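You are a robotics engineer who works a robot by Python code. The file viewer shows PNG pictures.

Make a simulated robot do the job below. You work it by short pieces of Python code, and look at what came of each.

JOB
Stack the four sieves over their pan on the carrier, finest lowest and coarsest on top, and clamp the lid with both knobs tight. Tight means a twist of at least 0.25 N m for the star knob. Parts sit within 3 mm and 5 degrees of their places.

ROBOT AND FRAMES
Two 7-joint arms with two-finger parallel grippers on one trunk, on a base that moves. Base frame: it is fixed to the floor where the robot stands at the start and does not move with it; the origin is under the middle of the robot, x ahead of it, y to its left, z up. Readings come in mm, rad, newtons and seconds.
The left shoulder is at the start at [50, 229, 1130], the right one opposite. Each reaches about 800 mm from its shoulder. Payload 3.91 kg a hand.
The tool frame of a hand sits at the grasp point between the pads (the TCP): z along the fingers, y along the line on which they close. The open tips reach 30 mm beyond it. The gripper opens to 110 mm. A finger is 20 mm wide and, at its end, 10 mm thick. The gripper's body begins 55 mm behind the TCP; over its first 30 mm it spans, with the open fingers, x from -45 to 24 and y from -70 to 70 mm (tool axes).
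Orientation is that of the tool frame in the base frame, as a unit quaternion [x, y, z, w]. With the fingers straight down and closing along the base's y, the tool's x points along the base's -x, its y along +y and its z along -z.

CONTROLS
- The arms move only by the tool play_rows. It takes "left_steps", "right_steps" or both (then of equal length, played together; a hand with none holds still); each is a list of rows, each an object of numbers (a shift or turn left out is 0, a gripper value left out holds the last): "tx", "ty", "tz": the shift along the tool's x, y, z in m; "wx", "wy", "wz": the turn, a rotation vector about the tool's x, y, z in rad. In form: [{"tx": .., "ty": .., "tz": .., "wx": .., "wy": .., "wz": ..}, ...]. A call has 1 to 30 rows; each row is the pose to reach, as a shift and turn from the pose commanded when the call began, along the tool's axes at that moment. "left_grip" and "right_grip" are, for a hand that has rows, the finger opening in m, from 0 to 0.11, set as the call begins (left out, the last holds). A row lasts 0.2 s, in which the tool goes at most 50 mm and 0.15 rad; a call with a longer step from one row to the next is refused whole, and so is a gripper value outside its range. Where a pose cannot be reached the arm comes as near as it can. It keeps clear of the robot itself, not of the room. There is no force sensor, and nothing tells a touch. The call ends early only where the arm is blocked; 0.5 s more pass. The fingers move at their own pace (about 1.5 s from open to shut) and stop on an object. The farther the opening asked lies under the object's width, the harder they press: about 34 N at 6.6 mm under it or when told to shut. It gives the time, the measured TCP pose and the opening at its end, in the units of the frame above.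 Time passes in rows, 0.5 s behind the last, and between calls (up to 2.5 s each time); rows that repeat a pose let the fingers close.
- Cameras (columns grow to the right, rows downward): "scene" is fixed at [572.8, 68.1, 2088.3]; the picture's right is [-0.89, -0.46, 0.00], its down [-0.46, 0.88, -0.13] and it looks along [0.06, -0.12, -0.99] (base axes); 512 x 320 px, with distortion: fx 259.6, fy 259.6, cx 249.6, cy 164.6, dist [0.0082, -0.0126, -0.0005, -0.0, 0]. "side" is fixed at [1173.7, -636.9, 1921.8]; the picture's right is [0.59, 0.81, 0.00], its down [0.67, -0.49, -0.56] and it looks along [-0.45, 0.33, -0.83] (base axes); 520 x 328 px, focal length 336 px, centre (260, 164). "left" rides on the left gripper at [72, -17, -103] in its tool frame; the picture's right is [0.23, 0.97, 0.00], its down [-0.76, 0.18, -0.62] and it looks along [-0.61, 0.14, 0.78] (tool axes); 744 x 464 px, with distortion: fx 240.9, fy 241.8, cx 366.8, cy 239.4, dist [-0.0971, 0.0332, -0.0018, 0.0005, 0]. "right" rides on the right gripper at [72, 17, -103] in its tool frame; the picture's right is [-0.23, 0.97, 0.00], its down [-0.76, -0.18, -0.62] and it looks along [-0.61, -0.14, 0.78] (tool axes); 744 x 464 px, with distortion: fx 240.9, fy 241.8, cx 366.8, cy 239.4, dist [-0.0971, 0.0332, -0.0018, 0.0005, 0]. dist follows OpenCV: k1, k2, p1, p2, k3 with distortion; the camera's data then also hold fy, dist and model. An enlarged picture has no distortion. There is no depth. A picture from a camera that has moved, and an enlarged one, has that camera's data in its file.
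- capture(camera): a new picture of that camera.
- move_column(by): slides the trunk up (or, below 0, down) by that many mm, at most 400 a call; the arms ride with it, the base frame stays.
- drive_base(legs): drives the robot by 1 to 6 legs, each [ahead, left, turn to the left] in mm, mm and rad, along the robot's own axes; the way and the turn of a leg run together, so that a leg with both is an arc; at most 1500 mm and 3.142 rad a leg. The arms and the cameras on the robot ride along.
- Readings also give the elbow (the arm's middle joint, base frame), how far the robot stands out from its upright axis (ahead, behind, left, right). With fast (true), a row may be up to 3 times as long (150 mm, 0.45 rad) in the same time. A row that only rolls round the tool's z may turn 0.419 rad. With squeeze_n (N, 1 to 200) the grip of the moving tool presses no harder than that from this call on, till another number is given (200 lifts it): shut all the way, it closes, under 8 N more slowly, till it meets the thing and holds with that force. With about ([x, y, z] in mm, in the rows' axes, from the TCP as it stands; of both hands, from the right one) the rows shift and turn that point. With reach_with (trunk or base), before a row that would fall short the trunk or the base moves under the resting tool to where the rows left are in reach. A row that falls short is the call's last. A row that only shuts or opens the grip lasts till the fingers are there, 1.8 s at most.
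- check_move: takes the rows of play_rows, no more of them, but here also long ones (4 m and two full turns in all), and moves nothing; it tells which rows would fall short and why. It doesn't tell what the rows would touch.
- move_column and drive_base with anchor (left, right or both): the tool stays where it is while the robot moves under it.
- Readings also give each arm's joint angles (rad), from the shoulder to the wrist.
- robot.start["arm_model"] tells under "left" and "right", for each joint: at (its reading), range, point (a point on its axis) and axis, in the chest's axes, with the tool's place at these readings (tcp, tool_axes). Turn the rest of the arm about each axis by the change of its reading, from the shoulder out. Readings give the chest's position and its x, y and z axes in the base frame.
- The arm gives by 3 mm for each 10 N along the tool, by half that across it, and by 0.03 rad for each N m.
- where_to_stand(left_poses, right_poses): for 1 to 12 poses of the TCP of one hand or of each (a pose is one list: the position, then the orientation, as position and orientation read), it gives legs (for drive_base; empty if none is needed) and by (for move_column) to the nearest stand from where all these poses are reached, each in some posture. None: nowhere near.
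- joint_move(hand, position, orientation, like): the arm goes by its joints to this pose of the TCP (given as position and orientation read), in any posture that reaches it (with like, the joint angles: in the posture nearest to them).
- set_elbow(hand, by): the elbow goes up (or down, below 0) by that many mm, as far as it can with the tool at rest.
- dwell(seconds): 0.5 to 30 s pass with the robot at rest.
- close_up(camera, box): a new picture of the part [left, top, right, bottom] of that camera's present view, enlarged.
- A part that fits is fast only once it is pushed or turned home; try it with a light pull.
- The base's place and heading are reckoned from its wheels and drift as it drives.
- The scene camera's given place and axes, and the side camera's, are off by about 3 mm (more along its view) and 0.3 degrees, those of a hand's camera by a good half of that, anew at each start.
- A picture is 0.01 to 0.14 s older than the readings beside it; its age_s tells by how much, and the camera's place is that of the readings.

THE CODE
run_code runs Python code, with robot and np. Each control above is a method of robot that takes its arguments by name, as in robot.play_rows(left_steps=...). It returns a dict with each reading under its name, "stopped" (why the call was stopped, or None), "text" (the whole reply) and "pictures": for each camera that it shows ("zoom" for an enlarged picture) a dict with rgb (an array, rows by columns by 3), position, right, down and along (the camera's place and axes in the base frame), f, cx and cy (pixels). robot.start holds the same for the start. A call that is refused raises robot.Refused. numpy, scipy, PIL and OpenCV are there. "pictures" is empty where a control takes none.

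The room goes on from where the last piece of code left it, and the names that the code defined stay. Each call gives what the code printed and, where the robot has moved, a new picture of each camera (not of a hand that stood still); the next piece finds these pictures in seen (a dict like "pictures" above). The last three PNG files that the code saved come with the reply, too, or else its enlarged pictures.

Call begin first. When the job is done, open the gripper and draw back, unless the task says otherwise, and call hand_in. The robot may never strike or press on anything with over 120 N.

Request:
begin()

```text
The code runs in /workdir/runs/start0.
t: 0.0
left_position: [349.9, 41.5, 1076.0]
left_orientation: [0.0, 1.0, 0.0, -0.001]
left_opening: 110.2
left_joint angles: [1.728, 0.387, -1.281, 1.932, -1.304, 1.84, -1.539]
left_elbow: [339.7, 328.3, 1180.7]
right_position: [353.3, -220.2, 1125.4]
right_orientation: [0.0, 1.0, 0.0, 0.001]
right_opening: 109.9
right_joint angles: [1.873, 0.944, -1.274, 2.03, -1.145, 1.96, -1.944]
right_elbow: [238.0, -468.7, 1193.6]
trunk travel left (down, up): [-350.0, 153.0]
robot x, y, heading: [1.2, 0.2, -0.001]
stands out: [407.0, 295.0, 390.0, 535.0]
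chest position: [0.4, 0.3, 1129.2]
chest axes: [[1.0, 0.0, 0.0], [0.0, 1.0, 0.0], [0.0, 0.0, 1.0]]
at 0 s; pictures: scene, right, left, side
```

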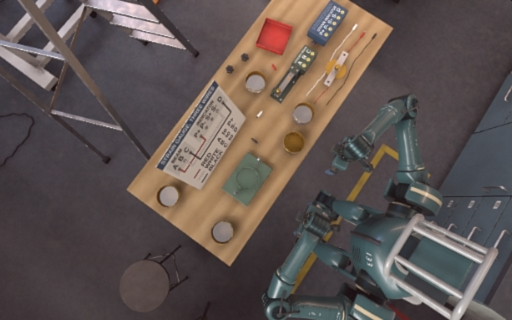

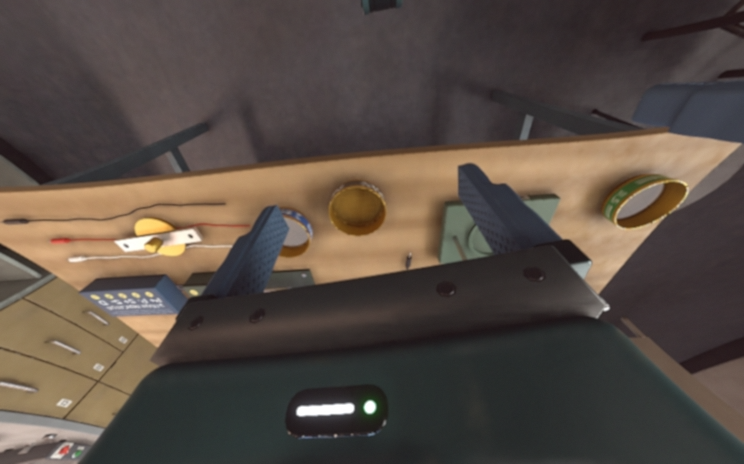

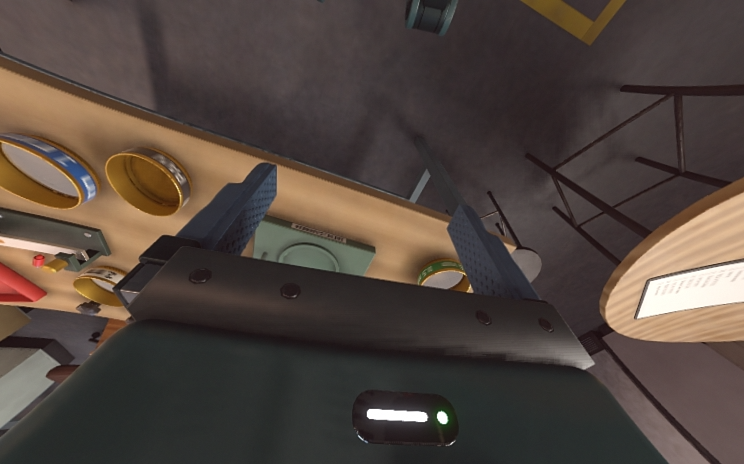

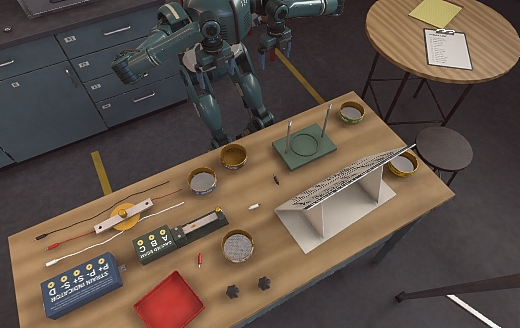

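```python
import numpy as np, cv2
from PIL import Image
print(robot.start.keys())
print(robot.start['arm_model'])
for k,v in robot.start['pictures'].items():
    print(k, {a:b for a,b in v.items() if a!='rgb'})
def save(p,name,scale=1):
    im=Image.fromarray(p['rgb'] if isinstance(p,dict) else p)
    if scale!=1: im=im.resize((int(im.width*scale),int(im.height*scale)),Image.LANCZOS)
    im.save(name)
r=robot.close_up(camera='side',box=[160,90,440,310]); print(r['text']); save(r['pictures']['zoom'],'a.png')
r=robot.close_up(camera='scene',box=[120,0,400,280]); save(r['pictures']['zoom'],'b.png')
r=robot.close_up(camera='side',box=[20,170,230,328]); save(r['pictures']['zoom'],'c.png')
print({a:b for a,b in r['pictures']['zoom'].items() if a!='rgb'}, r['pictures']['zoom']['rgb'].shape)
```

```text
dict_keys(['stopped', 'text', 't', 'left_position', 'left_orientation', 'left_opening', 'left_joint angles', 'left_elbow', 'right_position', 'right_orientation', 'right_opening', 'right_joint angles', 'right_elbow', 'trunk travel left (down, up)', 'robot x, y, heading', 'stands out', 'chest position', 'chest axes', 'pictures', 'arm_model'])
{'left': {'at': [1.72753, 0.38764, -1.28177, 1.93173, -1.30359, 1.83923, -1.5399], 'range': [[-1.15192, 2.96706], [-0.40143, 2.56563], [-2.56563, 2.56563], [0.03491, 2.51327], [-2.86234, 2.86234], [-2.00713, 2.00713], [-3.00197, 3.00197]], 'point': [[50.0, 164.6, 0.0], [50.0, 229.0, 0.0], [135.0, 264.2, 13.4], [339.8, 328.4, 51.5], [356.2, 236.7, 82.1], [350.2, 40.1, 136.2], [350.2, 40.1, 81.2]], 'axis': [[0.0, -1.0, 0.0], [-0.156, 0.0, 0.9878], [-0.9145, -0.378, -0.1444], [0.2559, -0.2638, -0.93], [0.0298, 0.9637, -0.2652], [0.9995, -0.0309, 0.0], [0.0, 0.0, 1.0]], 'slides': [False, False, False, False, False, False, False], 'tcp': [350.1, 40.1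, -53.8], 'tool_axes': [[-1.0, 0.0, 0.0], [0.0, 1.0, 0.0], [0.0, 0.0, -1.0]]}, 'right': {'at': [1.87221, 0.9444, -1.27426, 2.02982, -1.14563, 1.95983, -1.94395], 'range': [[-1.15192, 2.96706], [-0.40143, 2.56563], [-2.56563, 2.56563], [0.03491, 2.51327], [-2.86234, 2.86234], [-2.00713, 2.00713], [-3.00197, 3.00197]], 'point': [[50.0, -164.6, 0.0], [50.0, -229.0, 0.0], [102.1, -304.3, 16.2], [236.6, -468.9, 64.1], [284.8, -395.8, 108.2], [353.7, -220.0, 185.5], [353.7, -220.0, 130.5]], 'axis': [[0.0, -1.0, 0.0], [0.2968, 0.0, -0.9549], [0.5598, -0.8101, 0.174], [-0.5099, -0.1713, 0.843], [0.3375, 0.8615, 0.3793], [-0.9311, 0.3647, 0.0001], [-0.0001, 0.0, -1.0]], 'slides': [False, False, False, False, False, False, False], 'tcp': [353.7, -220.0, -4.5], 'tool_axes': [[-1.0, 0.0001, 0.0001], [0.0001, 1.0, 0.0], [-0.0001, 0.0, -1.0]]}}
scene {'position': array([ 572.8,   68.1, 2088.3]), 'right': array([-0.8881, -0.4596,  0.    ]), 'down': array([-0.4555,  0.8802, -0.1332]), 'along': array([ 0.0612, -0.1183, -0.9911]), 'f': 259.6, 'cx': 249.6, 'cy': 164.6, 'fy': 259.6, 'dist': array([ 0.0082, -0.0126, -0.0005, -0.    ,  0.    ]), 'model': 'radial', 'age_s': 0.038}
right {'position': array([ 281.8, -203.2, 1228.2]), 'right': array([ 2.264e-01,  9.740e-01, -3.000e-04]), 'down': array([ 0.7622, -0.177 ,  0.6227]), 'along': array([ 0.6065, -0.1413, -0.7824]), 'f': 240.9, 'cx': 366.8, 'cy': 239.4, 'fy': 241.8, 'dist': array([-0.0971,  0.0332, -0.0018,  0.0005,  0.    ]), 'model': 'radial', 'age_s': 0.039}
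left {'position': array([ 277.1,   23.8, 1180.8]), 'right': array([-2.278e-01,  9.737e-01, -5.000e-04]), 'down': array([0.7617, 0.1785, 0.6229]), 'along': array([ 0.6066,  0.1415, -0.7824]), 'f': 240.9, 'cx': 366.8, 'cy': 239.4, 'fy': 241.8, 'dist': array([-0.0971,  0.0332, -0.0018,  0.0005,  0.    ]), 'model': 'radial', 'age_s': 0.045}
side {'position': array([1173.7, -636.9, 1921.8]), 'right': array([0.5918, 0.8061, 0.    ]), 'down': array([ 0.6695, -0.4915, -0.5569]), 'along': array([-0.4489,  0.3296, -0.8306]), 'f': 336.1, 'cx': 260.0, 'cy': 164.0, 'age_s': 0.029}
1.49 times; it has an f, cx and cy of its own
{'position': array([1173.7, -636.9, 1921.8]), 'right': array([0.5918, 0.8061, 0.    ]), 'down': array([ 0.6695, -0.4915, -0.5569]), 'along': array([-0.4489,  0.3296, -0.8306]), 'f': 697.7, 'cx': 539.7, 'cy': -12.5, 'age_s': 0.029} (328, 520, 3)
at 0 s; pictures: a.png, b.png, c.png
```

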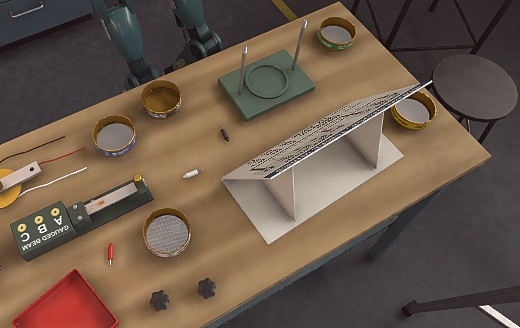

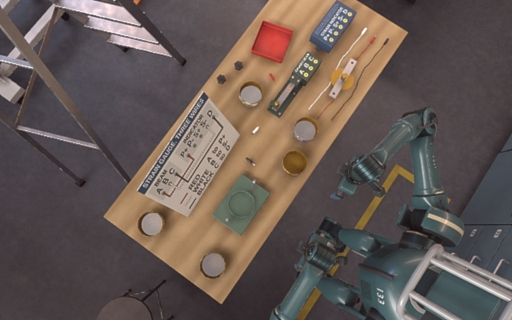

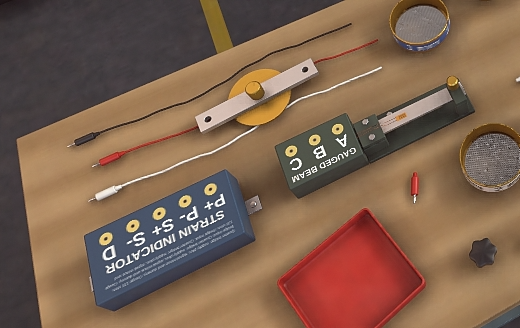

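```python
def zoom(cam,cx,cy,w):
    H,W=(328,520) if cam=='side' else (320,512) if cam=='scene' else (464,744)
    h=w*H/W
    r=robot.close_up(camera=cam,box=[int(cx-w/2),int(cy-h/2),int(cx+w/2),int(cy+h/2)])
    return r['pictures']['zoom']
def mosaic(ps,name,cols=2,scale=1):
    ims=[(p['rgb'] if isinstance(p,dict) else p) for p in ps]
    h=max(i.shape[0] for i in ims); w=max(i.shape[1] for i in ims)
    rows=(len(ims)+cols-1)//cols
    M=np.zeros((rows*h,cols*w,3),np.uint8)
    for n,i in enumerate(ims):
        M[(n//cols)*h:(n//cols)*h+i.shape[0],(n%cols)*w:(n%cols)*w+i.shape[1]]=i
    save(M,name,scale)
Z={}
pts={'carrier':(305,140),'pan':(233,156),'blue':(203,180),'green':(351,112),'far':(402,162),'coarse':(238,246),'knobs':(249,288),'lid':(124,216)}
for k,(x,y) in pts.items():
    Z['side',k]=zoom('side',x,y,120 if k=='carrier' else 86)
mosaic([Z['side',k] for k in list(pts)[:4]],'a.png')
mosaic([Z['side',k] for k in list(pts)[4:]],'b.png')
pts2={'carrier':(248,178),'pan':(293,141),'blue':(303,113),'green':(222,232),'far':(169,196),'coarse':(255,83),'knobs':(238,65),'lid':(338,68)}
for k,(x,y) in pts2.items():
    Z['scene',k]=zoom('scene',x,y,120 if k in('carrier',) else 86)
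mosaic([Z['scene',k] for k in list(pts)],'c.png')
```

```text
at 0 s; pictures: a.png, b.png, c.png
```

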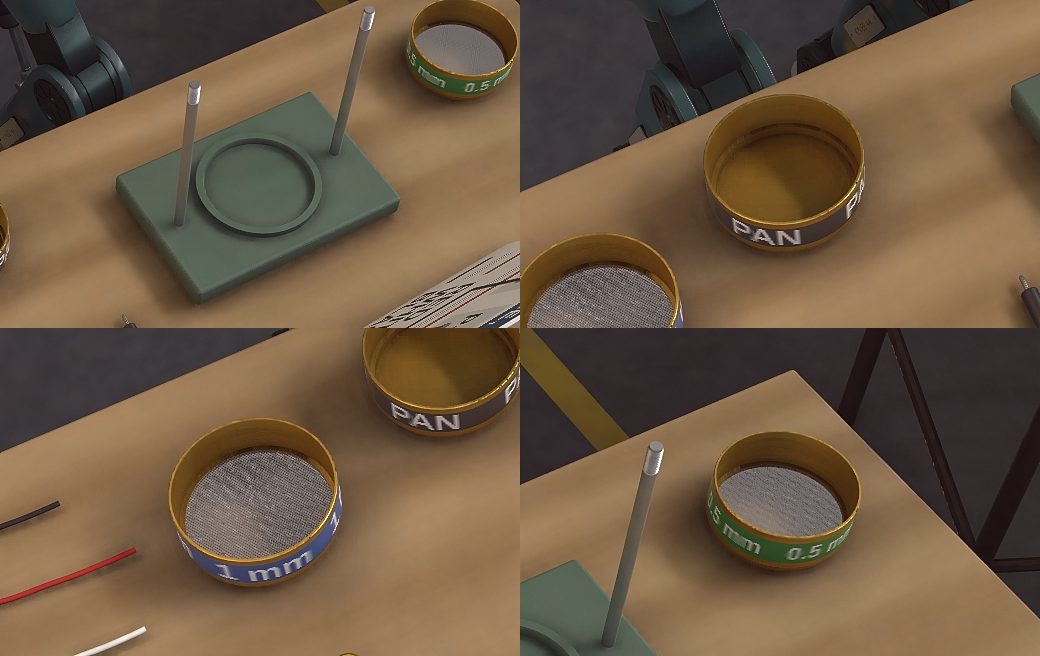

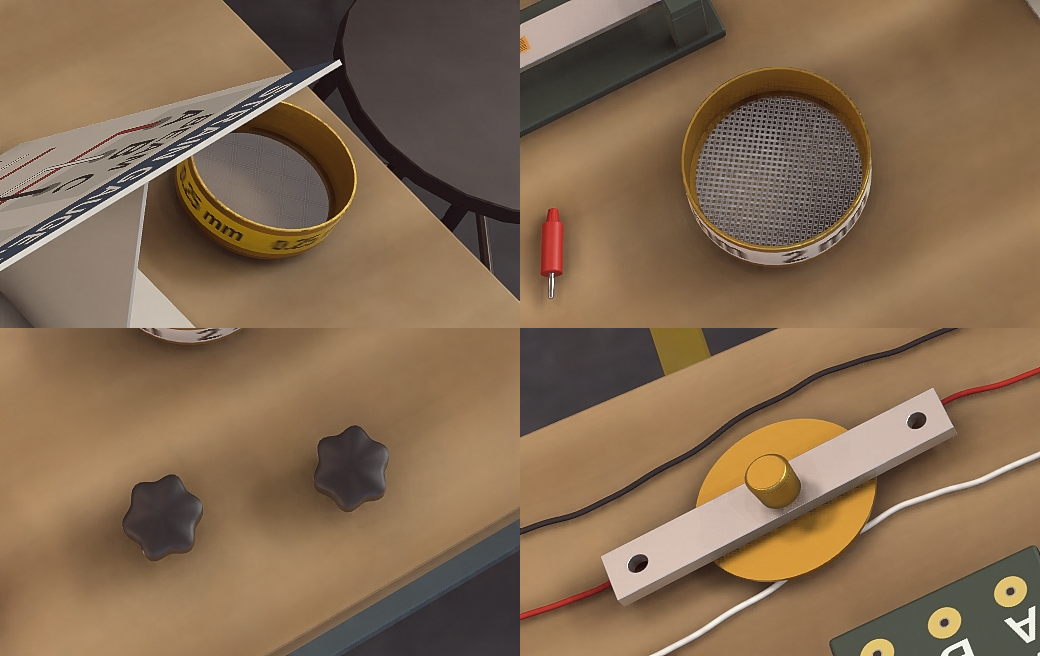

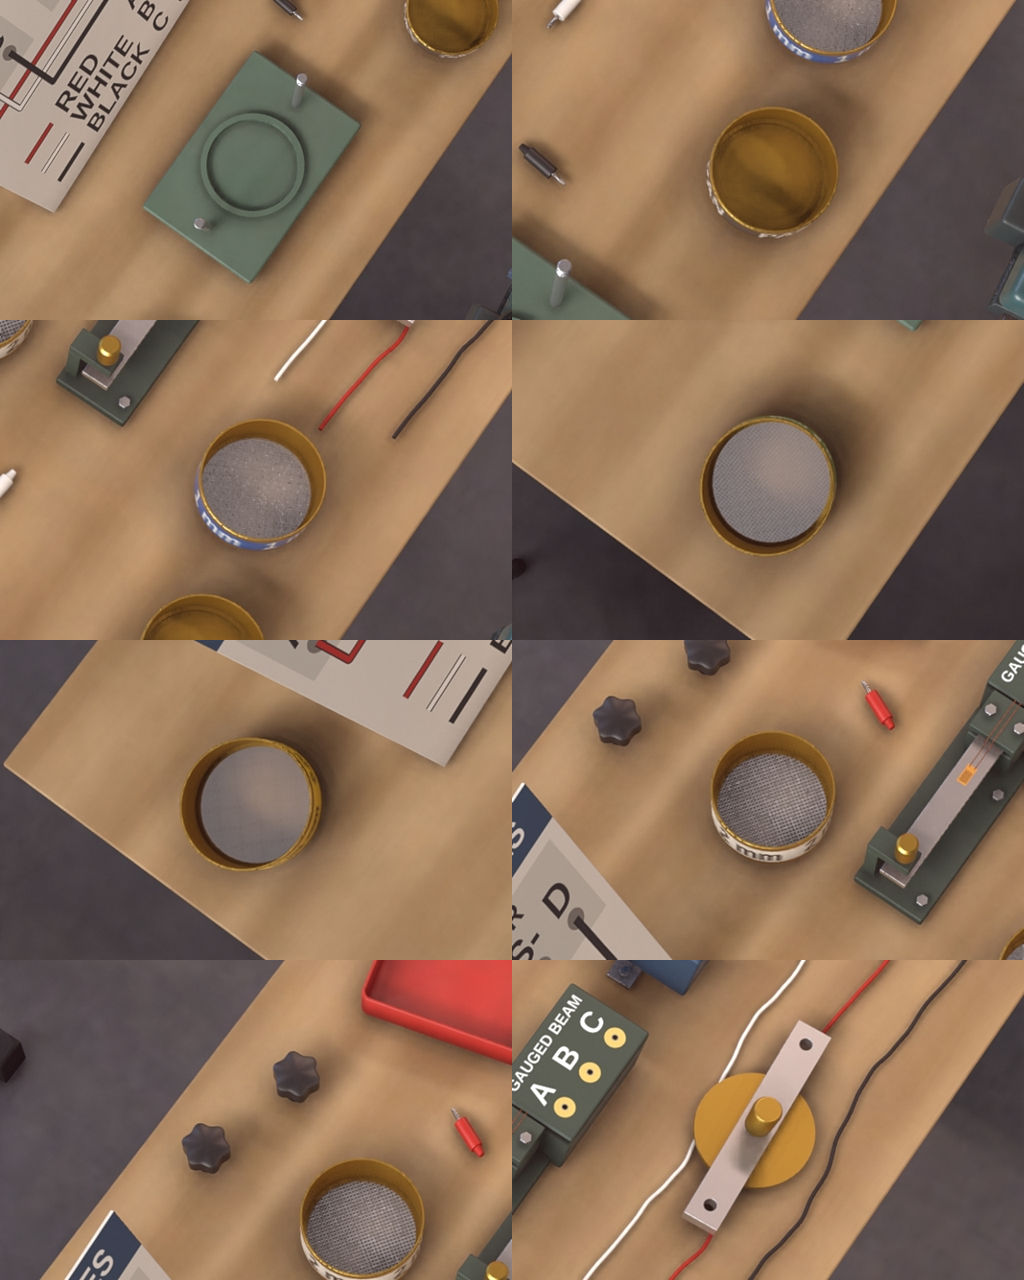

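```python
from scipy.spatial.transform import Rotation as Rot
from scipy.optimize import least_squares
np.set_printoptions(precision=2,suppress=True,linewidth=150)
def ray(p,u,v):
    fx=p['f']; fy=p.get('fy',fx)
    if 'dist' in p and p['dist'] is not None:
        K=np.array([[fx,0,p['cx']],[0,fy,p['cy']],[0,0,1]])
        x,y=cv2.undistortPointsIter(np.array([[[u,v]]],float),K,np.array(p['dist'],float),None,None,(3,50,1e-9))[0,0]
    else: x=(u-p['cx'])/fx; y=(v-p['cy'])/fy
    d=x*np.array(p['right'])+y*np.array(p['down'])+np.array(p['along'])
    return np.array(p['position'],float), d/np.linalg.norm(d)
def proj(p,P):
    P=np.atleast_2d(np.array(P,float))-p['position']
    x=P@p['right'];y=P@p['down'];z=P@p['along']
    x=x/z;y=y/z
    if 'dist' in p and p['dist'] is not None:
        k1,k2,p1,p2,k3=p['dist']; r2=x*x+y*y; s=1+k1*r2+k2*r2**2+k3*r2**3
        x,y=x*s+2*p1*x*y+p2*(r2+2*x*x), y*s+p1*(r2+2*y*y)+2*p2*x*y
    return np.stack([p['f']*x+p['cx'],p.get('fy',p['f'])*y+p['cy']],1)
def tri(obs):
    A=np.zeros((3,3));b=np.zeros(3);rs=[]
    for p,u,v in obs:
        o,d=ray(p,u,v);M=np.eye(3)-np.outer(d,d);A+=M;b+=M@o;rs.append((o,M))
    X=np.linalg.solve(A,b)
    return X,[round(float(np.linalg.norm(M@(X-o))),1) for o,M in rs]
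def onz(p,u,v,z):
    o,d=ray(p,u,v);return o+d*(z-o[2])/d[2]
S=lambda k:Z['side',k]; C=lambda k:Z['scene',k]
print('rodR top',tri([(S('carrier'),194,85),(C('carrier'),302,78)]))
print('rodL top',tri([(S('carrier'),369,10),(C('carrier'),199,223)]))
print('rodR bot',tri([(S('carrier'),180,223),(C('carrier'),298,105)]))
print('rodL bot',tri([(S('carrier'),336,153),(C('carrier'),208,227)]))
print('ring',tri([(S('carrier'),259,182),(C('carrier'),252,164)]))
print('pan',tri([(S('pan'),783-520,159),(C('pan'),775-512,170)]))
print('blue',tri([(S('blue'),255,492-328),(C('blue'),263,480-320)]))
print('green',tri([(S('green'),785-520,485-328),(C('green'),767-512,487-320)]))
print('far',tri([(S('far'),270,165),(C('far'),247,805-640)]))
print('coarse',tri([(S('coarse'),776-520,160),(C('coarse'),773-512,790-640)]))
print('k1',tri([(S('knobs'),163,515-328),(C('knobs'),296,1075-960)]))
print('k2',tri([(S('knobs'),352,465-328),(C('knobs'),206,1147-960)]))
print('lidknob',tri([(S('lid'),768-520,472-328),(C('lid'),767-512,1110-960)]))
print('hole1',tri([(S('lid'),638-520,563-328),(C('lid'),806-512,1044-960)]))
print('hole2',tri([(S('lid'),917-520,420-328),(C('lid'),710-512,1205-960)]))
print('table corner',tri([(S('green'),794-520,370-328),(robot.start['pictures']['scene'],230,266)]))
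print('plate corner',tri([(S('carrier'),311,93),(C('carrier'),248,280)]))
print('plate corner',tri([(S('carrier'),117,178),(C('carrier'),359,124)]))
print('plate corner',tri([(S('carrier'),200,294),(C('carrier'),253,52)]))
print('plate corner',tri([(S('carrier'),398,199),(C('carrier'),145,207)]))
sc=robot.start['pictures']['scene'];sd=robot.start['pictures']['side']
print('table corners',tri([(sd,355,90),(sc,230,266)]),tri([(sd,455,194),(sc,127,190)]),tri([(sd,8,237),(sc,392,27)]))
print('sign top corners',tri([(sd,415,145),(sc,156,168)]),tri([(sd,303,208),(sc,214,81)]))
print('sign bottom corners',tri([(sd,274,210),(sc,246,119)]))
```

```text
rodR top (array([ 615.36,  -98.07, 1039.61]), [1.1, 1.1])
rodL top (array([ 638.38,   69.63, 1040.82]), [1.2, 1.2])
rodR bot (array([614.28, -97.44, 850.02]), [0.4, 0.4])
rodL bot (array([639.89,  69.78, 852.71]), [0.6, 0.6])
ring (array([627.93, -14.71, 860.85]), [1.2, 1.2])
pan (array([ 507.3 , -273.68,  864.43]), [0.6, 0.6])
blue (array([ 529.81, -429.05,  862.11]), [0.6, 0.6])
green (array([614.45, 259.17, 866.22]), [2.4, 2.4])
far (array([918.64, 230.38, 865.41]), [1.8, 1.8])
coarse (array([ 814.02, -464.88,  864.18]), [0.3, 0.3])
k1 (array([ 924.28, -557.07,  854.11]), [0.1, 0.1])
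k2 (array([ 961.68, -464.26,  854.42]), [0.0, 0.0])
lidknob (array([ 485.55, -719.81,  870.69]), [0.0, 0.0])
hole1 (array([ 479.5 , -805.26,  846.68]), [0.2, 0.2])
hole2 (array([ 490.67, -635.72,  846.74]), [0.2, 0.2])
table corner (array([511.93, 381.56, 827.85]), [1.2, 1.2])
plate corner (array([572.65, 100.02, 853.96]), [1.9, 1.9])
plate corner (array([ 541.84, -111.19,  850.49]), [1.8, 1.8])
plate corner (array([ 685.77, -129.59,  849.3 ]), [1.8, 1.8])
plate corner (array([712.28,  82.03, 849.37]), [1.2, 1.2])
table corners (array([514.88, 381.42, 837.07]), [2.1, 2.1]) (array([1117.72,  298.83,  829.67]), [1.2, 1.2]) (array([  320.87, -1072.  ,   834.23]), [1.2, 1.2])
sign top corners (array([ 950.7 ,  126.89, 1085.71]), [1.1, 1.1]) (array([ 915.13, -292.86, 1088.5 ]), [6.4, 6.4])
sign bottom corners (array([ 772.51, -279.44,  827.16]), [0.4, 0.4])
at 0 s; pictures: none, as the robot has not moved
```

```python
a=zoom('side',215,80,260); b=zoom('side',135,65,86); c=zoom('side',275,35,110); d=zoom('side',215,70,110)
mosaic([a,b,c,d],'a.png')
a=zoom('scene',400,230,220); b=zoom('scene',345,155,86); c=zoom('scene',320,215,86); d=zoom('scene',110,100,260)
mosaic([a,b,c,d],'b.png')
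save(sc,'c.png',2.5)
```

```text
Traceback (most recent call last):
  File "code4", line 2, in <module>
    a=zoom('side',215,80,260); b=zoom('side',135,65,86); c=zoom('side',275,35,110); d=zoom('side',215,70,110)
  File "code2", line 5, in zoom
    r=robot.close_up(camera=cam,box=[int(cx-w/2),int(cy-h/2),int(cx+w/2),int(cy+h/2)])
Refused: -2 is not a number from 0 to 328
at 0 s; pictures: none, as the robot has not moved
```

```python
def zoom(cam,cx,cy,w):
    H,W=(328,520) if cam=='side' else (320,512) if cam=='scene' else (464,744)
    h=w*H/W
    l=int(np.clip(cx-w/2,0,W-w)); t=int(np.clip(cy-h/2,0,H-h))
    r=robot.close_up(camera=cam,box=[l,t,min(W,int(l+w)),min(H,int(round(t+h)))])
    return r['pictures']['zoom']
a=zoom('side',215,80,260); b=zoom('side',135,65,86); c=zoom('side',275,35,110); d=zoom('side',215,70,110)
mosaic([a,b,c,d],'a.png')
a=zoom('scene',400,230,220); b=zoom('scene',345,155,86); c=zoom('scene',320,215,86); d=zoom('scene',110,100,260)
mosaic([a,b,c,d],'b.png')
save(sc,'c.png',2.5)
```

```text
at 0 s; pictures: a.png, b.png, c.png
```

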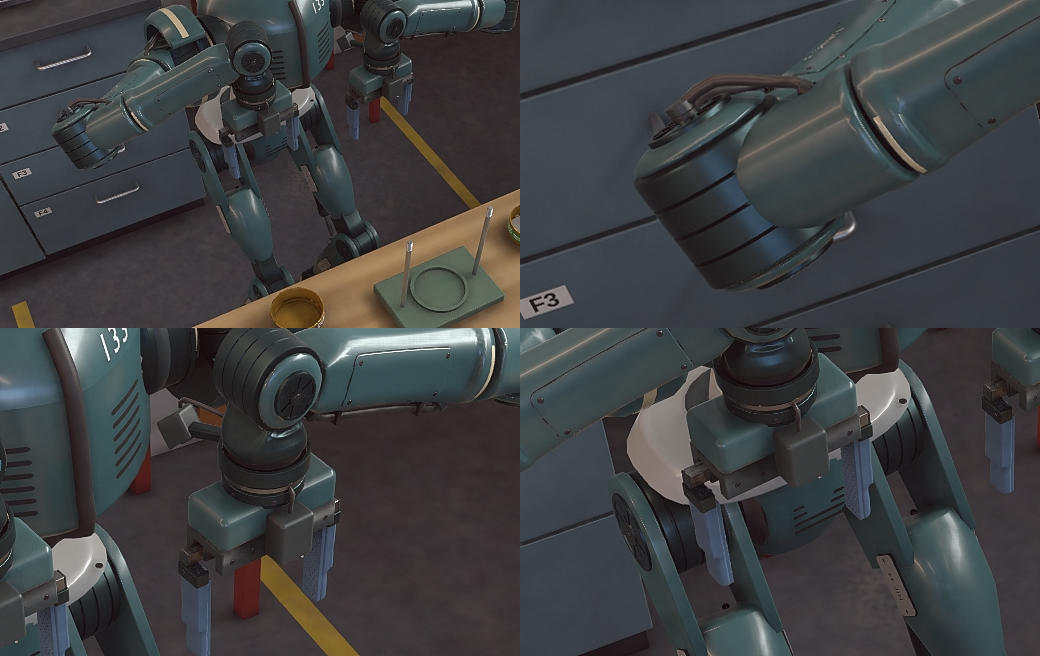

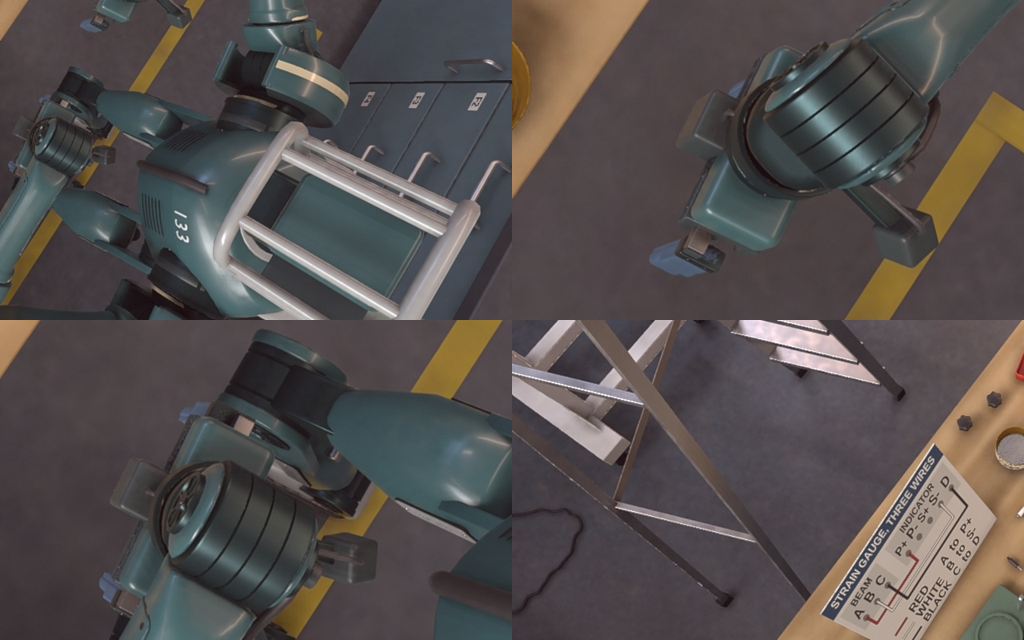

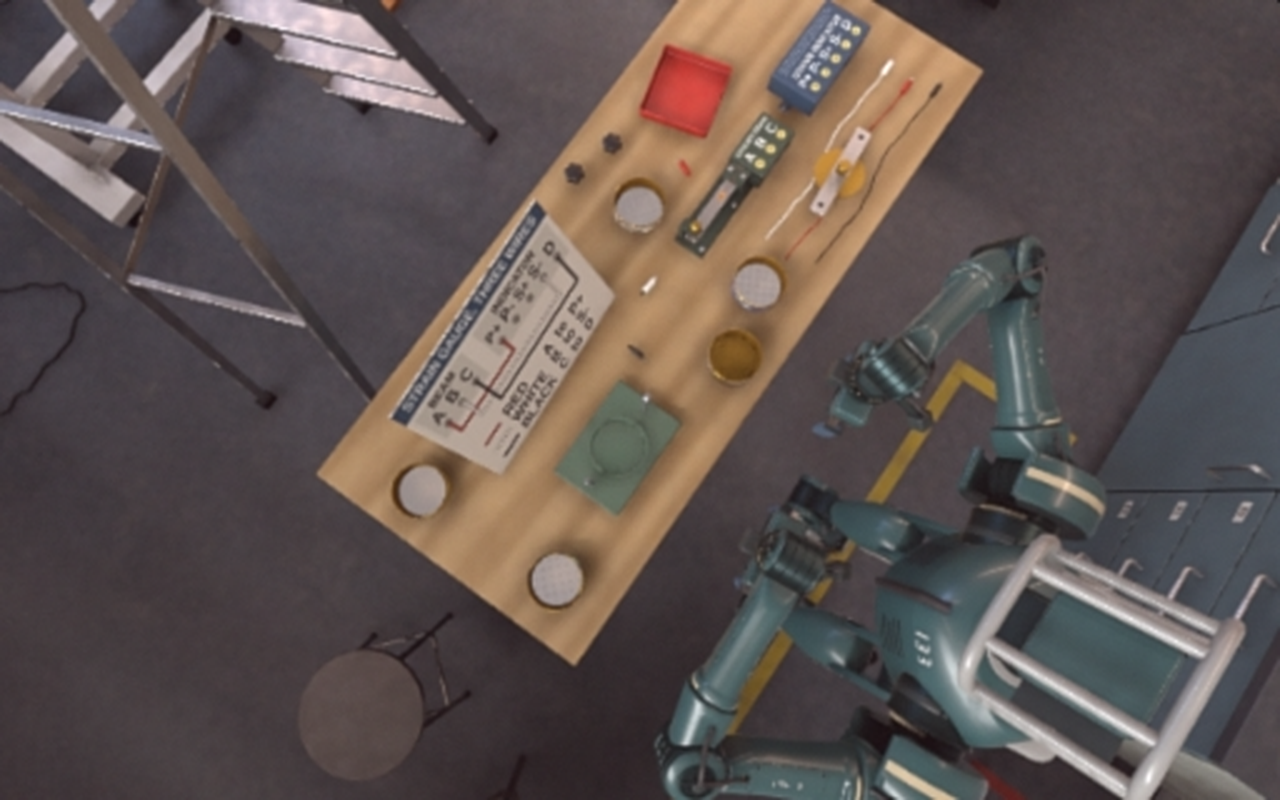

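```python
def circ(c,r,n=72,axis=None):
    t=np.linspace(0,2*np.pi,n,endpoint=False)
    return np.stack([c[0]+r*np.cos(t),c[1]+r*np.sin(t),np.full(n,c[2],float)],1)
def overlay(p,sets,scale=2,crop=None):
    im=cv2.resize(p['rgb'],None,fx=scale,fy=scale,interpolation=cv2.INTER_CUBIC)
    cols=[(255,0,0),(0,255,255),(0,255,0),(255,0,255),(255,255,0),(255,255,255)]
    for i,P in enumerate(sets):
        for u,v in proj(p,P):
            if np.isfinite(u) and abs(u)<5000 and abs(v)<5000:
                cv2.circle(im,(int(round(((u+.5)*scale-.5)*16)),int(round(((v+.5)*scale-.5)*16))),14,cols[i%6],-1,cv2.LINE_AA,4)
    if crop is not None:
        l,t,r,b=[int(x*scale) for x in crop]; im=im[max(t,0):b,max(l,0):r]
    return im
ims=[]
for k,c in (('pan',[507.3,-273.7,864.4]),('coarse',[814,-464.9,864.2])):
    for cam in ('side','scene'):
        p=Z[cam,k]; u,v=proj(p,c)[0]
        ims.append(overlay(p,[circ(c,51,36),circ([c[0],c[1],828],47,36)],3,[u-110,v-90,u+110,v+125]))
mosaic(ims,'a.png')
down=lambda yaw=0:(Rot.from_euler('z',yaw,degrees=True)*Rot.from_quat([0,1,0,0]))
def pose(p,R): return [float(x) for x in p]+[float(x) for x in R.as_quat()]
for nm,kw in (('carrierR',dict(right_poses=[pose([627,-15,900],down()),pose([627,-15,1120],down())])),
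  ('farL',dict(left_poses=[pose([870,230,875],down()),pose([870,230,1000],down())])),
  ('knobR',dict(right_poses=[pose([961,-464,860],down()),pose([924,-557,860],down())])),
  ):
    r=robot.where_to_stand(**kw); print(nm,r['text'])
```

```text
carrierR legs: [[150.0, 75.0, 0.0]]
by: 0.0
farL legs: [[300.0, 0.0, 0.0], [0.0, 0.0, -0.262]]
by: 0.0
knobR legs: [[225.0, -375.0, 0.0], [0.0, 0.0, 1.047]]
by: -200.0
at 0 s; pictures: scene, side, a.png
```

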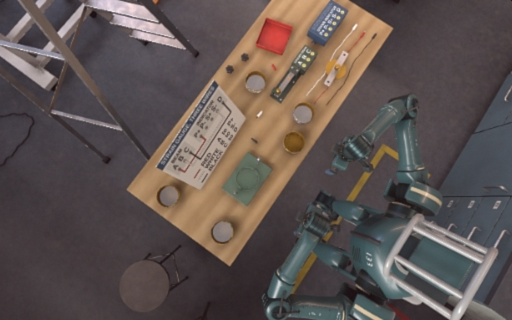

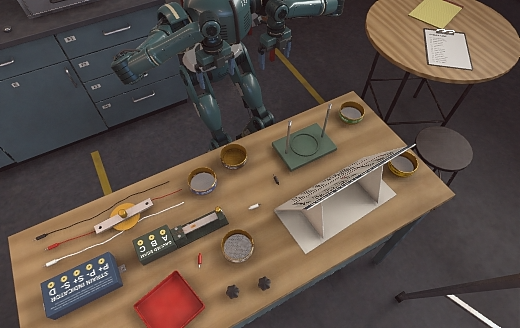

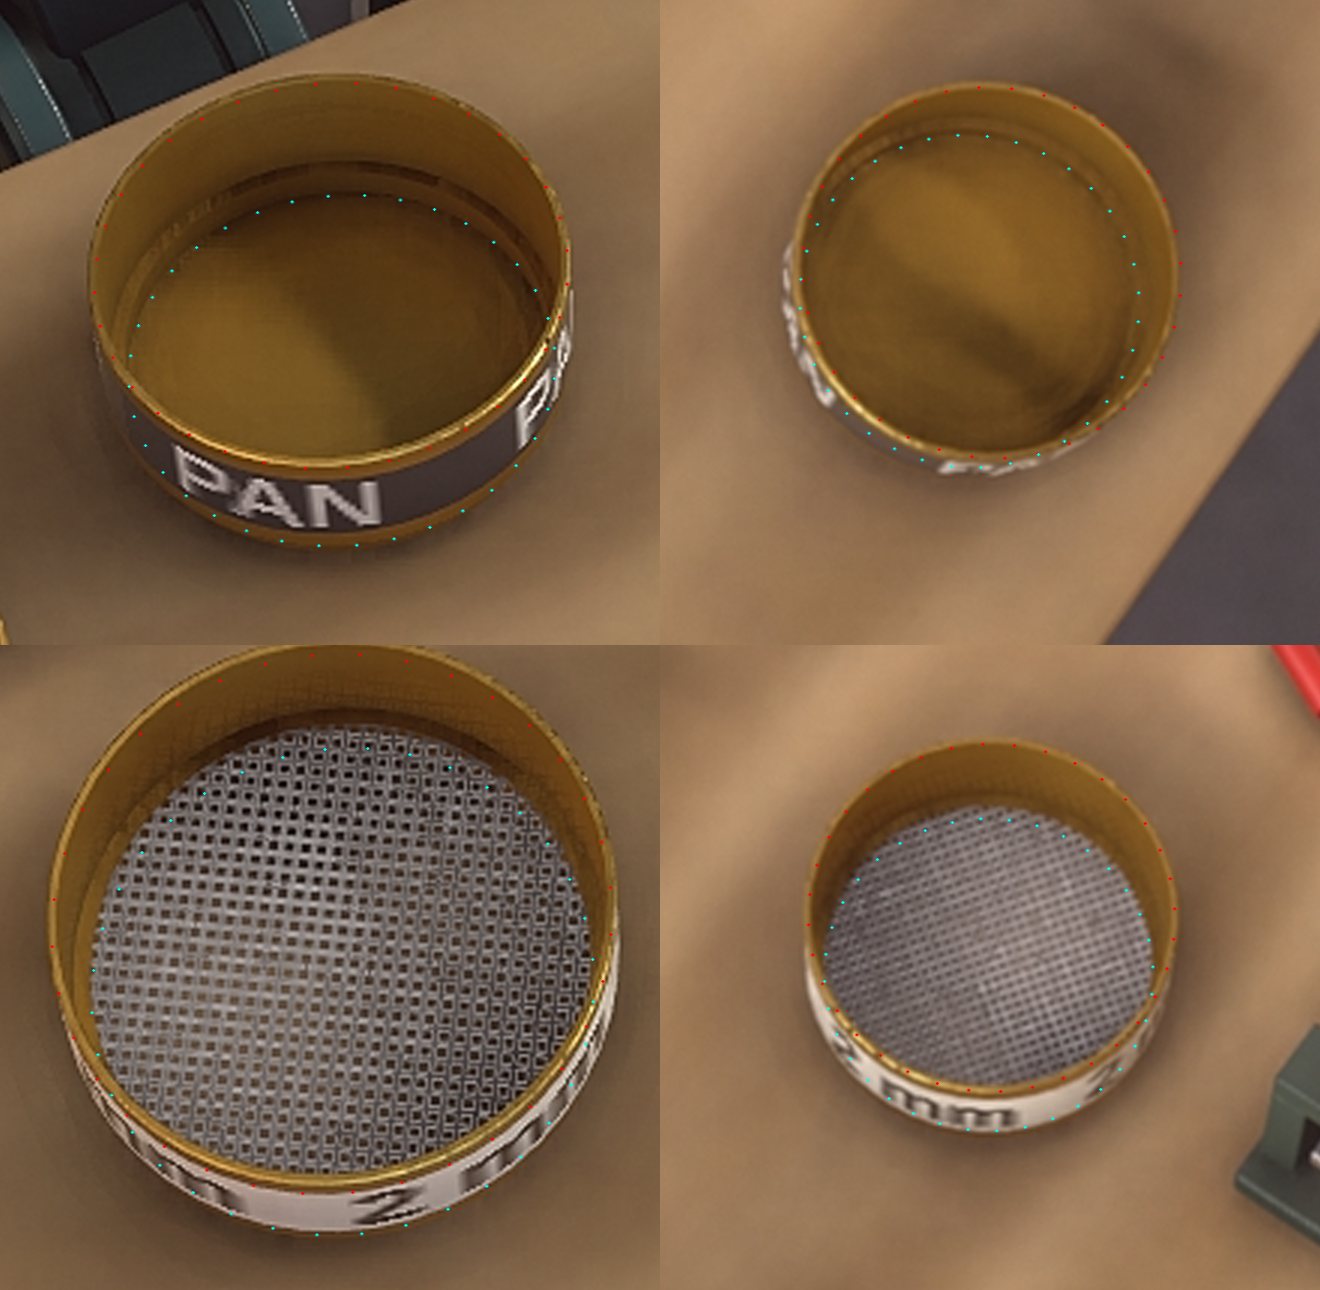

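```python
ST=dict(robot.start)
LOG=[]
def upd(r):
    for k,v in r.items():
        if k not in('pictures',): ST[k]=v
    if r.get('stopped'): print('STOPPED:',r['stopped'])
    return r
def P(h): return np.array(ST[h+'_position'],float)
def Q(h): return Rot.from_quat(ST[h+'_orientation'])
def J(h): return np.array(ST[h+'_joint angles'])
def yawof(R):
    m=(R*Rot.from_quat([0,1,0,0]).inv()).as_euler('ZYX',degrees=True); return m
def show(h=None):
    for hh in ([h] if h else ['left','right']):
        print(hh,P(hh),'ypr',yawof(Q(hh)),'open',ST[hh+'_opening'],'J',J(hh),'elb',np.array(ST[hh+'_elbow']))
    if not h: print('t',ST['t'],'base',ST['robot x, y, heading'],'out',ST['stands out'],'chest',ST['chest position'],ST['trunk travel left (down, up)'])
def mkrows(p0,R0,poses):
    rows=[]
    for p,R in poses:
        t=R0.inv().apply(np.array(p,float)-p0)/1000; w=(R0.inv()*R).as_rotvec()
        rows.append(dict(tx=float(t[0]),ty=float(t[1]),tz=float(t[2]),wx=float(w[0]),wy=float(w[1]),wz=float(w[2])))
    return rows
def interp(p0,R0,p1,R1,v,w,ease=True):
    p1=np.array(p1,float); dw=(R1*R0.inv()).as_rotvec()
    n=max(1,int(np.ceil(max(np.linalg.norm(p1-p0)/v,np.linalg.norm(dw)/w))))
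    s=list(np.arange(1,n+1)/n)
    if ease and n>=2:
        inc=np.array([.5]+[1]*(n-1)+[.5]); s=np.cumsum(inc)/inc.sum()
    return [(p0+(p1-p0)*a,Rot.from_rotvec(dw*a)*R0) for a in s]
def play(h,p0,R0,poses,**kw):
    r=None
    if 'grip' in kw:
        g=kw.pop('grip')
        if g is not None: kw[h+'_grip']=g/1000
    while poses:
        ch,poses=poses[:30],poses[30:]
        r=upd(robot.play_rows(**{h+'_steps':mkrows(p0,R0,ch)},**kw))
        if r.get('stopped'): break
        p0,R0=ch[-1]
    return r
def goto(h,p=None,R=None,v=35,w=0.12,**kw):
    p0,R0=P(h),Q(h)
    p=p0 if p is None else p; R=R0 if R is None else R
    return play(h,p0,R0,interp(p0,R0,p,R,v,w),**kw)
def rel(h,d,v=20,rot=None,w=0.1,**kw):
    p0,R0=P(h),Q(h)
    R=R0 if rot is None else Rot.from_rotvec(rot)*R0
    return play(h,p0,R0,interp(p0,R0,p0+np.array(d,float),R,v,w),**kw)
def grip(h,g,n=1,**kw):
    r=upd(robot.play_rows(**{h+'_steps':[{'tx':0.}]*n,h+'_grip':g/1000},**kw)); return ST[h+'_opening']
def check(h,wps):
    r=robot.check_move(**{h+'_steps':mkrows(P(h),Q(h),wps)}); return r['text']
def cap(c): return robot.capture(camera=c)['pictures'][c]
print(check('left',[([330,250,1150],down()),([200,480,1130],down(40))]))
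print(check('right',[([330,-280,1150],down()),([200,-480,1130],down(-40))]))
r=goto('left',[340,250,1150],down()); print(r['text'])
print(r['left_orientation'],r['left_position'])
```

```text
left hand would fall short: row 2 (row 2: joint 1, 6 at its end (1 is at the shoulder); short by 146.0 mm and 0.384 rad; another posture of the arm reaches the last pose; with reach_with the robot looks for a place from which the rows are in reach)
right hand would fall short: row 2 (row 2: joint 1, 6 at its end (1 is at the shoulder); short by 147.0 mm and 0.419 rad; another posture of the arm reaches the last pose; with reach_with the robot looks for a place from which the rows are in reach)
t: 2.1
left_position: [339.3, 248.6, 1150.2]
left_orientation: [0.0, 1.0, -0.001, -0.001]
left_opening: 110.2
left_joint angles: [2.138, 1.044, -1.497, 2.023, -1.04, 1.932, -2.053]
left_elbow: [194.8, 483.9, 1223.6]
right_position: [353.1, -220.4, 1125.4]
right_orientation: [0.0, 1.0, 0.0, 0.001]
right_opening: 109.9
right_joint angles: [1.873, 0.944, -1.274, 2.028, -1.145, 1.962, -1.944]
right_elbow: [238.0, -468.7, 1193.6]
left joints allow a turn about the tool's z of: [0.873, -5.411]
trunk travel left (down, up): [-350.0, 153.0]
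robot x, y, heading: [1.2, 0.2, -0.001]
stands out: [399.0, 295.0, 550.0, 535.0]
chest position: [0.4, -0.2, 1129.7]
chest axes: [[1.0, 0.0, 0.0001], [0.0, 1.0, 0.0001], [-0.0001, -0.0001, 1.0]]
[0.0, 1.0, -0.001, -0.001] [339.3, 248.6, 1150.2]
at 2 s; pictures: scene, left, side
```

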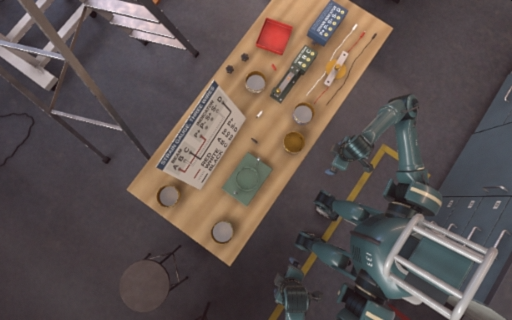

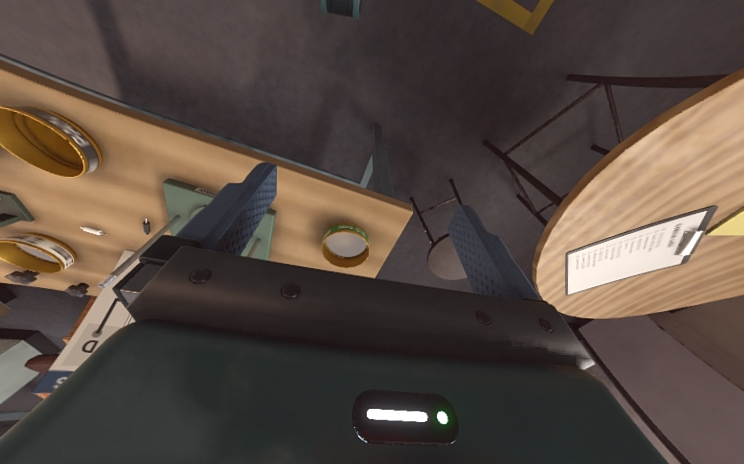

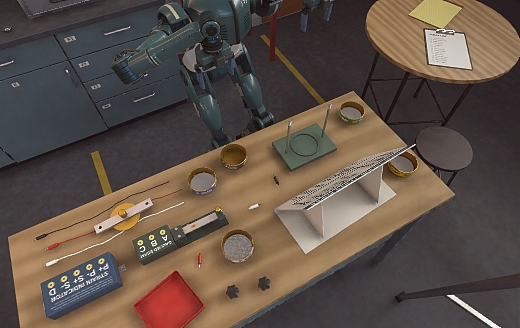

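```python
L=seen['left']; sd=seen['side']; sc=seen['scene']
print('clipboard', tri([(L,568,294),(sd,472,69)]),tri([(L,566,254),(sd,427,64)]),tri([(L,716,206),(sd,424,29)]))
for z in (1000,1050,1100):
    print(z,[onz(sd,u,v,z).round() for u,v in ((367,20),(385,55),(430,78),(490,80))],[onz(L,u,v,z).round() for u,v in ((535,280),(560,205),(650,120))])
a=zoom('side',215,75,130); b=zoom('scene',345,235,130)
mosaic([a,b],'a.png',1,2)
ZA,ZB=a,b
```

```text
clipboard (array([ 720.19, 1035.99,  768.92]), [0.1, 0.1]) (array([562.42, 877.11, 775.21]), [1.7, 1.7]) (array([ 355.14, 1119.27,  766.46]), [2.3, 2.3])
1000 [array([ 321.,  604., 1000.]), array([ 541.,  482., 1000.]), array([ 744.,  519., 1000.]), array([ 892.,  702., 1000.])] [array([ 484.,  566., 1000.]), array([ 354.,  504., 1000.]), array([ 250.,  523., 1000.])]
1050 [array([ 368.,  537., 1050.]), array([ 576.,  421., 1050.]), array([ 767.,  457., 1050.]), array([ 907.,  629., 1050.])] [array([ 441.,  500., 1050.]), array([ 337.,  451., 1050.]), array([ 253.,  465., 1050.])]
1100 [array([ 414.,  469., 1100.]), array([ 610.,  360., 1100.]), array([ 790.,  394., 1100.]), array([ 923.,  557., 1100.])] [array([ 398.,  434., 1100.]), array([ 320.,  397., 1100.]), array([ 256.,  408., 1100.])]
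at 2 s; pictures: a.png
```

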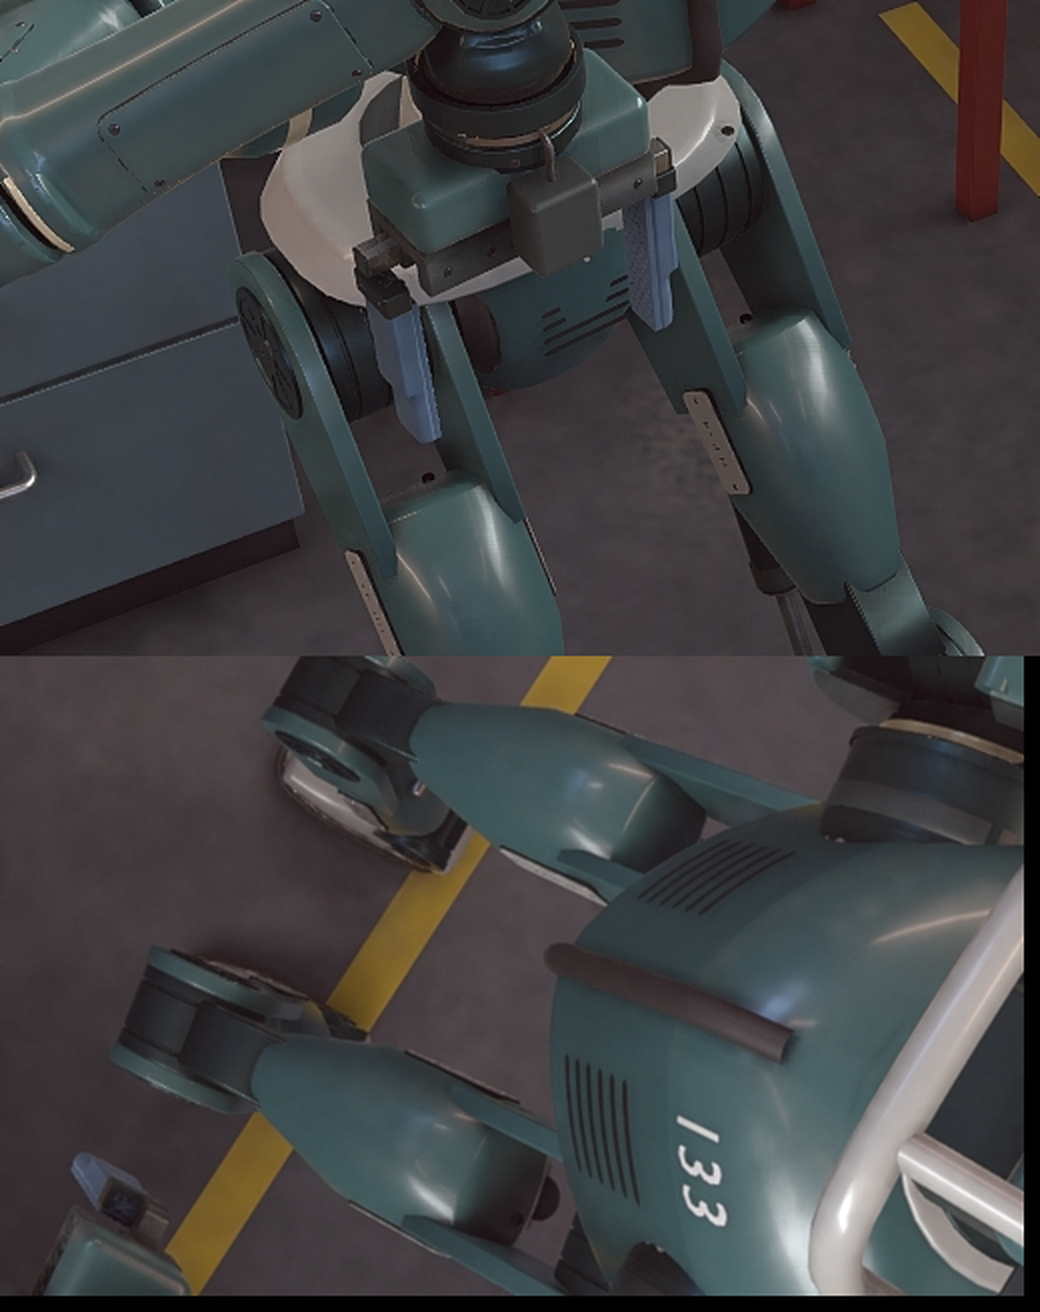

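```python
sb=lambda u,v:(ZB,u/2,(v-656)/2); sa=lambda u,v:(ZA,u/2,v/2)
print('chest bar bottom',tri([sa(706,78),sb(556,960)]))
print('thigh L shell end',tri([sa(850,585),sb(262,1060)]))
print('thigh L top',tri([sa(810,315),sb(525,1225)]))
print('thigh R top',tri([sa(470,475),sb(668,780)]))
L0=robot.start['pictures']['left']; R0=robot.start['pictures']['right']
print('knee L', tri([(L,340,14),(L0,428,32)]))
a=zoom('left',330,110,400); b=zoom('right',400,130,500)
mosaic([a,b],'a.png',1,1.3)
```

```text
chest bar bottom (array([ 158.12,   -1.43, 1037.82]), [1.9, 1.9])
thigh L shell end (array([119.  , 124.49, 544.62]), [10.7, 10.7])
thigh L top (array([-12.78, 152.99, 690.04]), [19.4, 19.4])
thigh R top (array([  48.87, -141.05,  761.16]), [18.2, 18.2])
knee L (array([200.98, 149.18, 480.26]), [0.2, 0.2])
at 2 s; pictures: a.png
```

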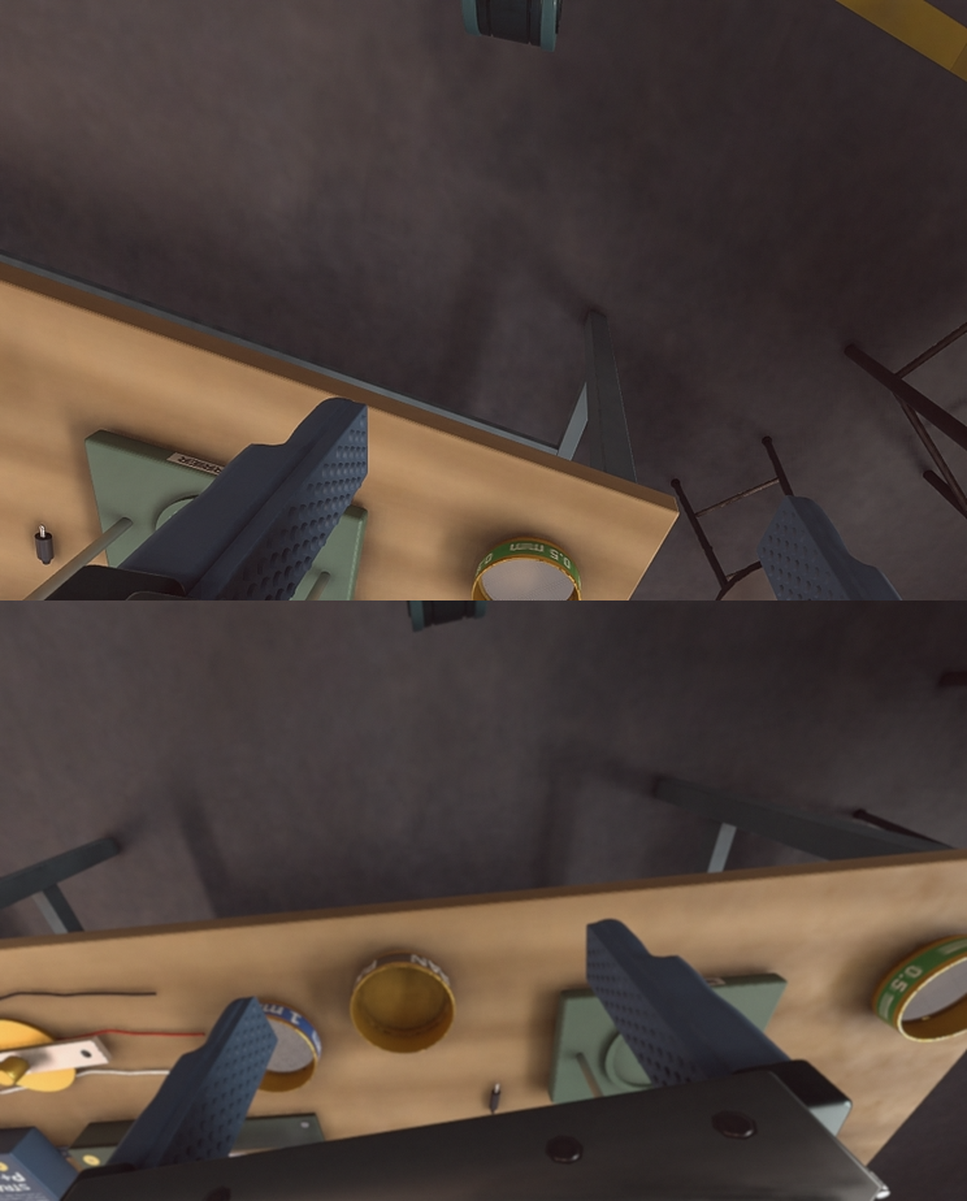

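```python
r=goto('right',[353,-240,1150],down())
r=upd(robot.drive_base(legs=[[0,0,-0.133],[225,68,0]])); show()
```

```text
left [ 603.5  235.2 1149.2] ypr [-7.57  0.    0.  ] open 110.2 J [ 2.13  1.04 -1.5   2.03 -1.04  1.93 -2.05] elb [ 492.6  493.1 1224.5]
right [ 553.5 -250.3 1147.6] ypr [-7.57  0.    0.  ] open 109.9 J [ 1.98  0.98 -1.34  1.98 -1.1   1.98 -2.01] elb [ 389.2 -466.  1209.7]
t 5.4 base [231.5, 34.3, -0.135] out [399.0, 295.0, 550.0, 542.0] chest [235.6, 35.1, 1131.8] [-351.0, 152.0]
at 5 s; pictures: scene, right, left, side
```

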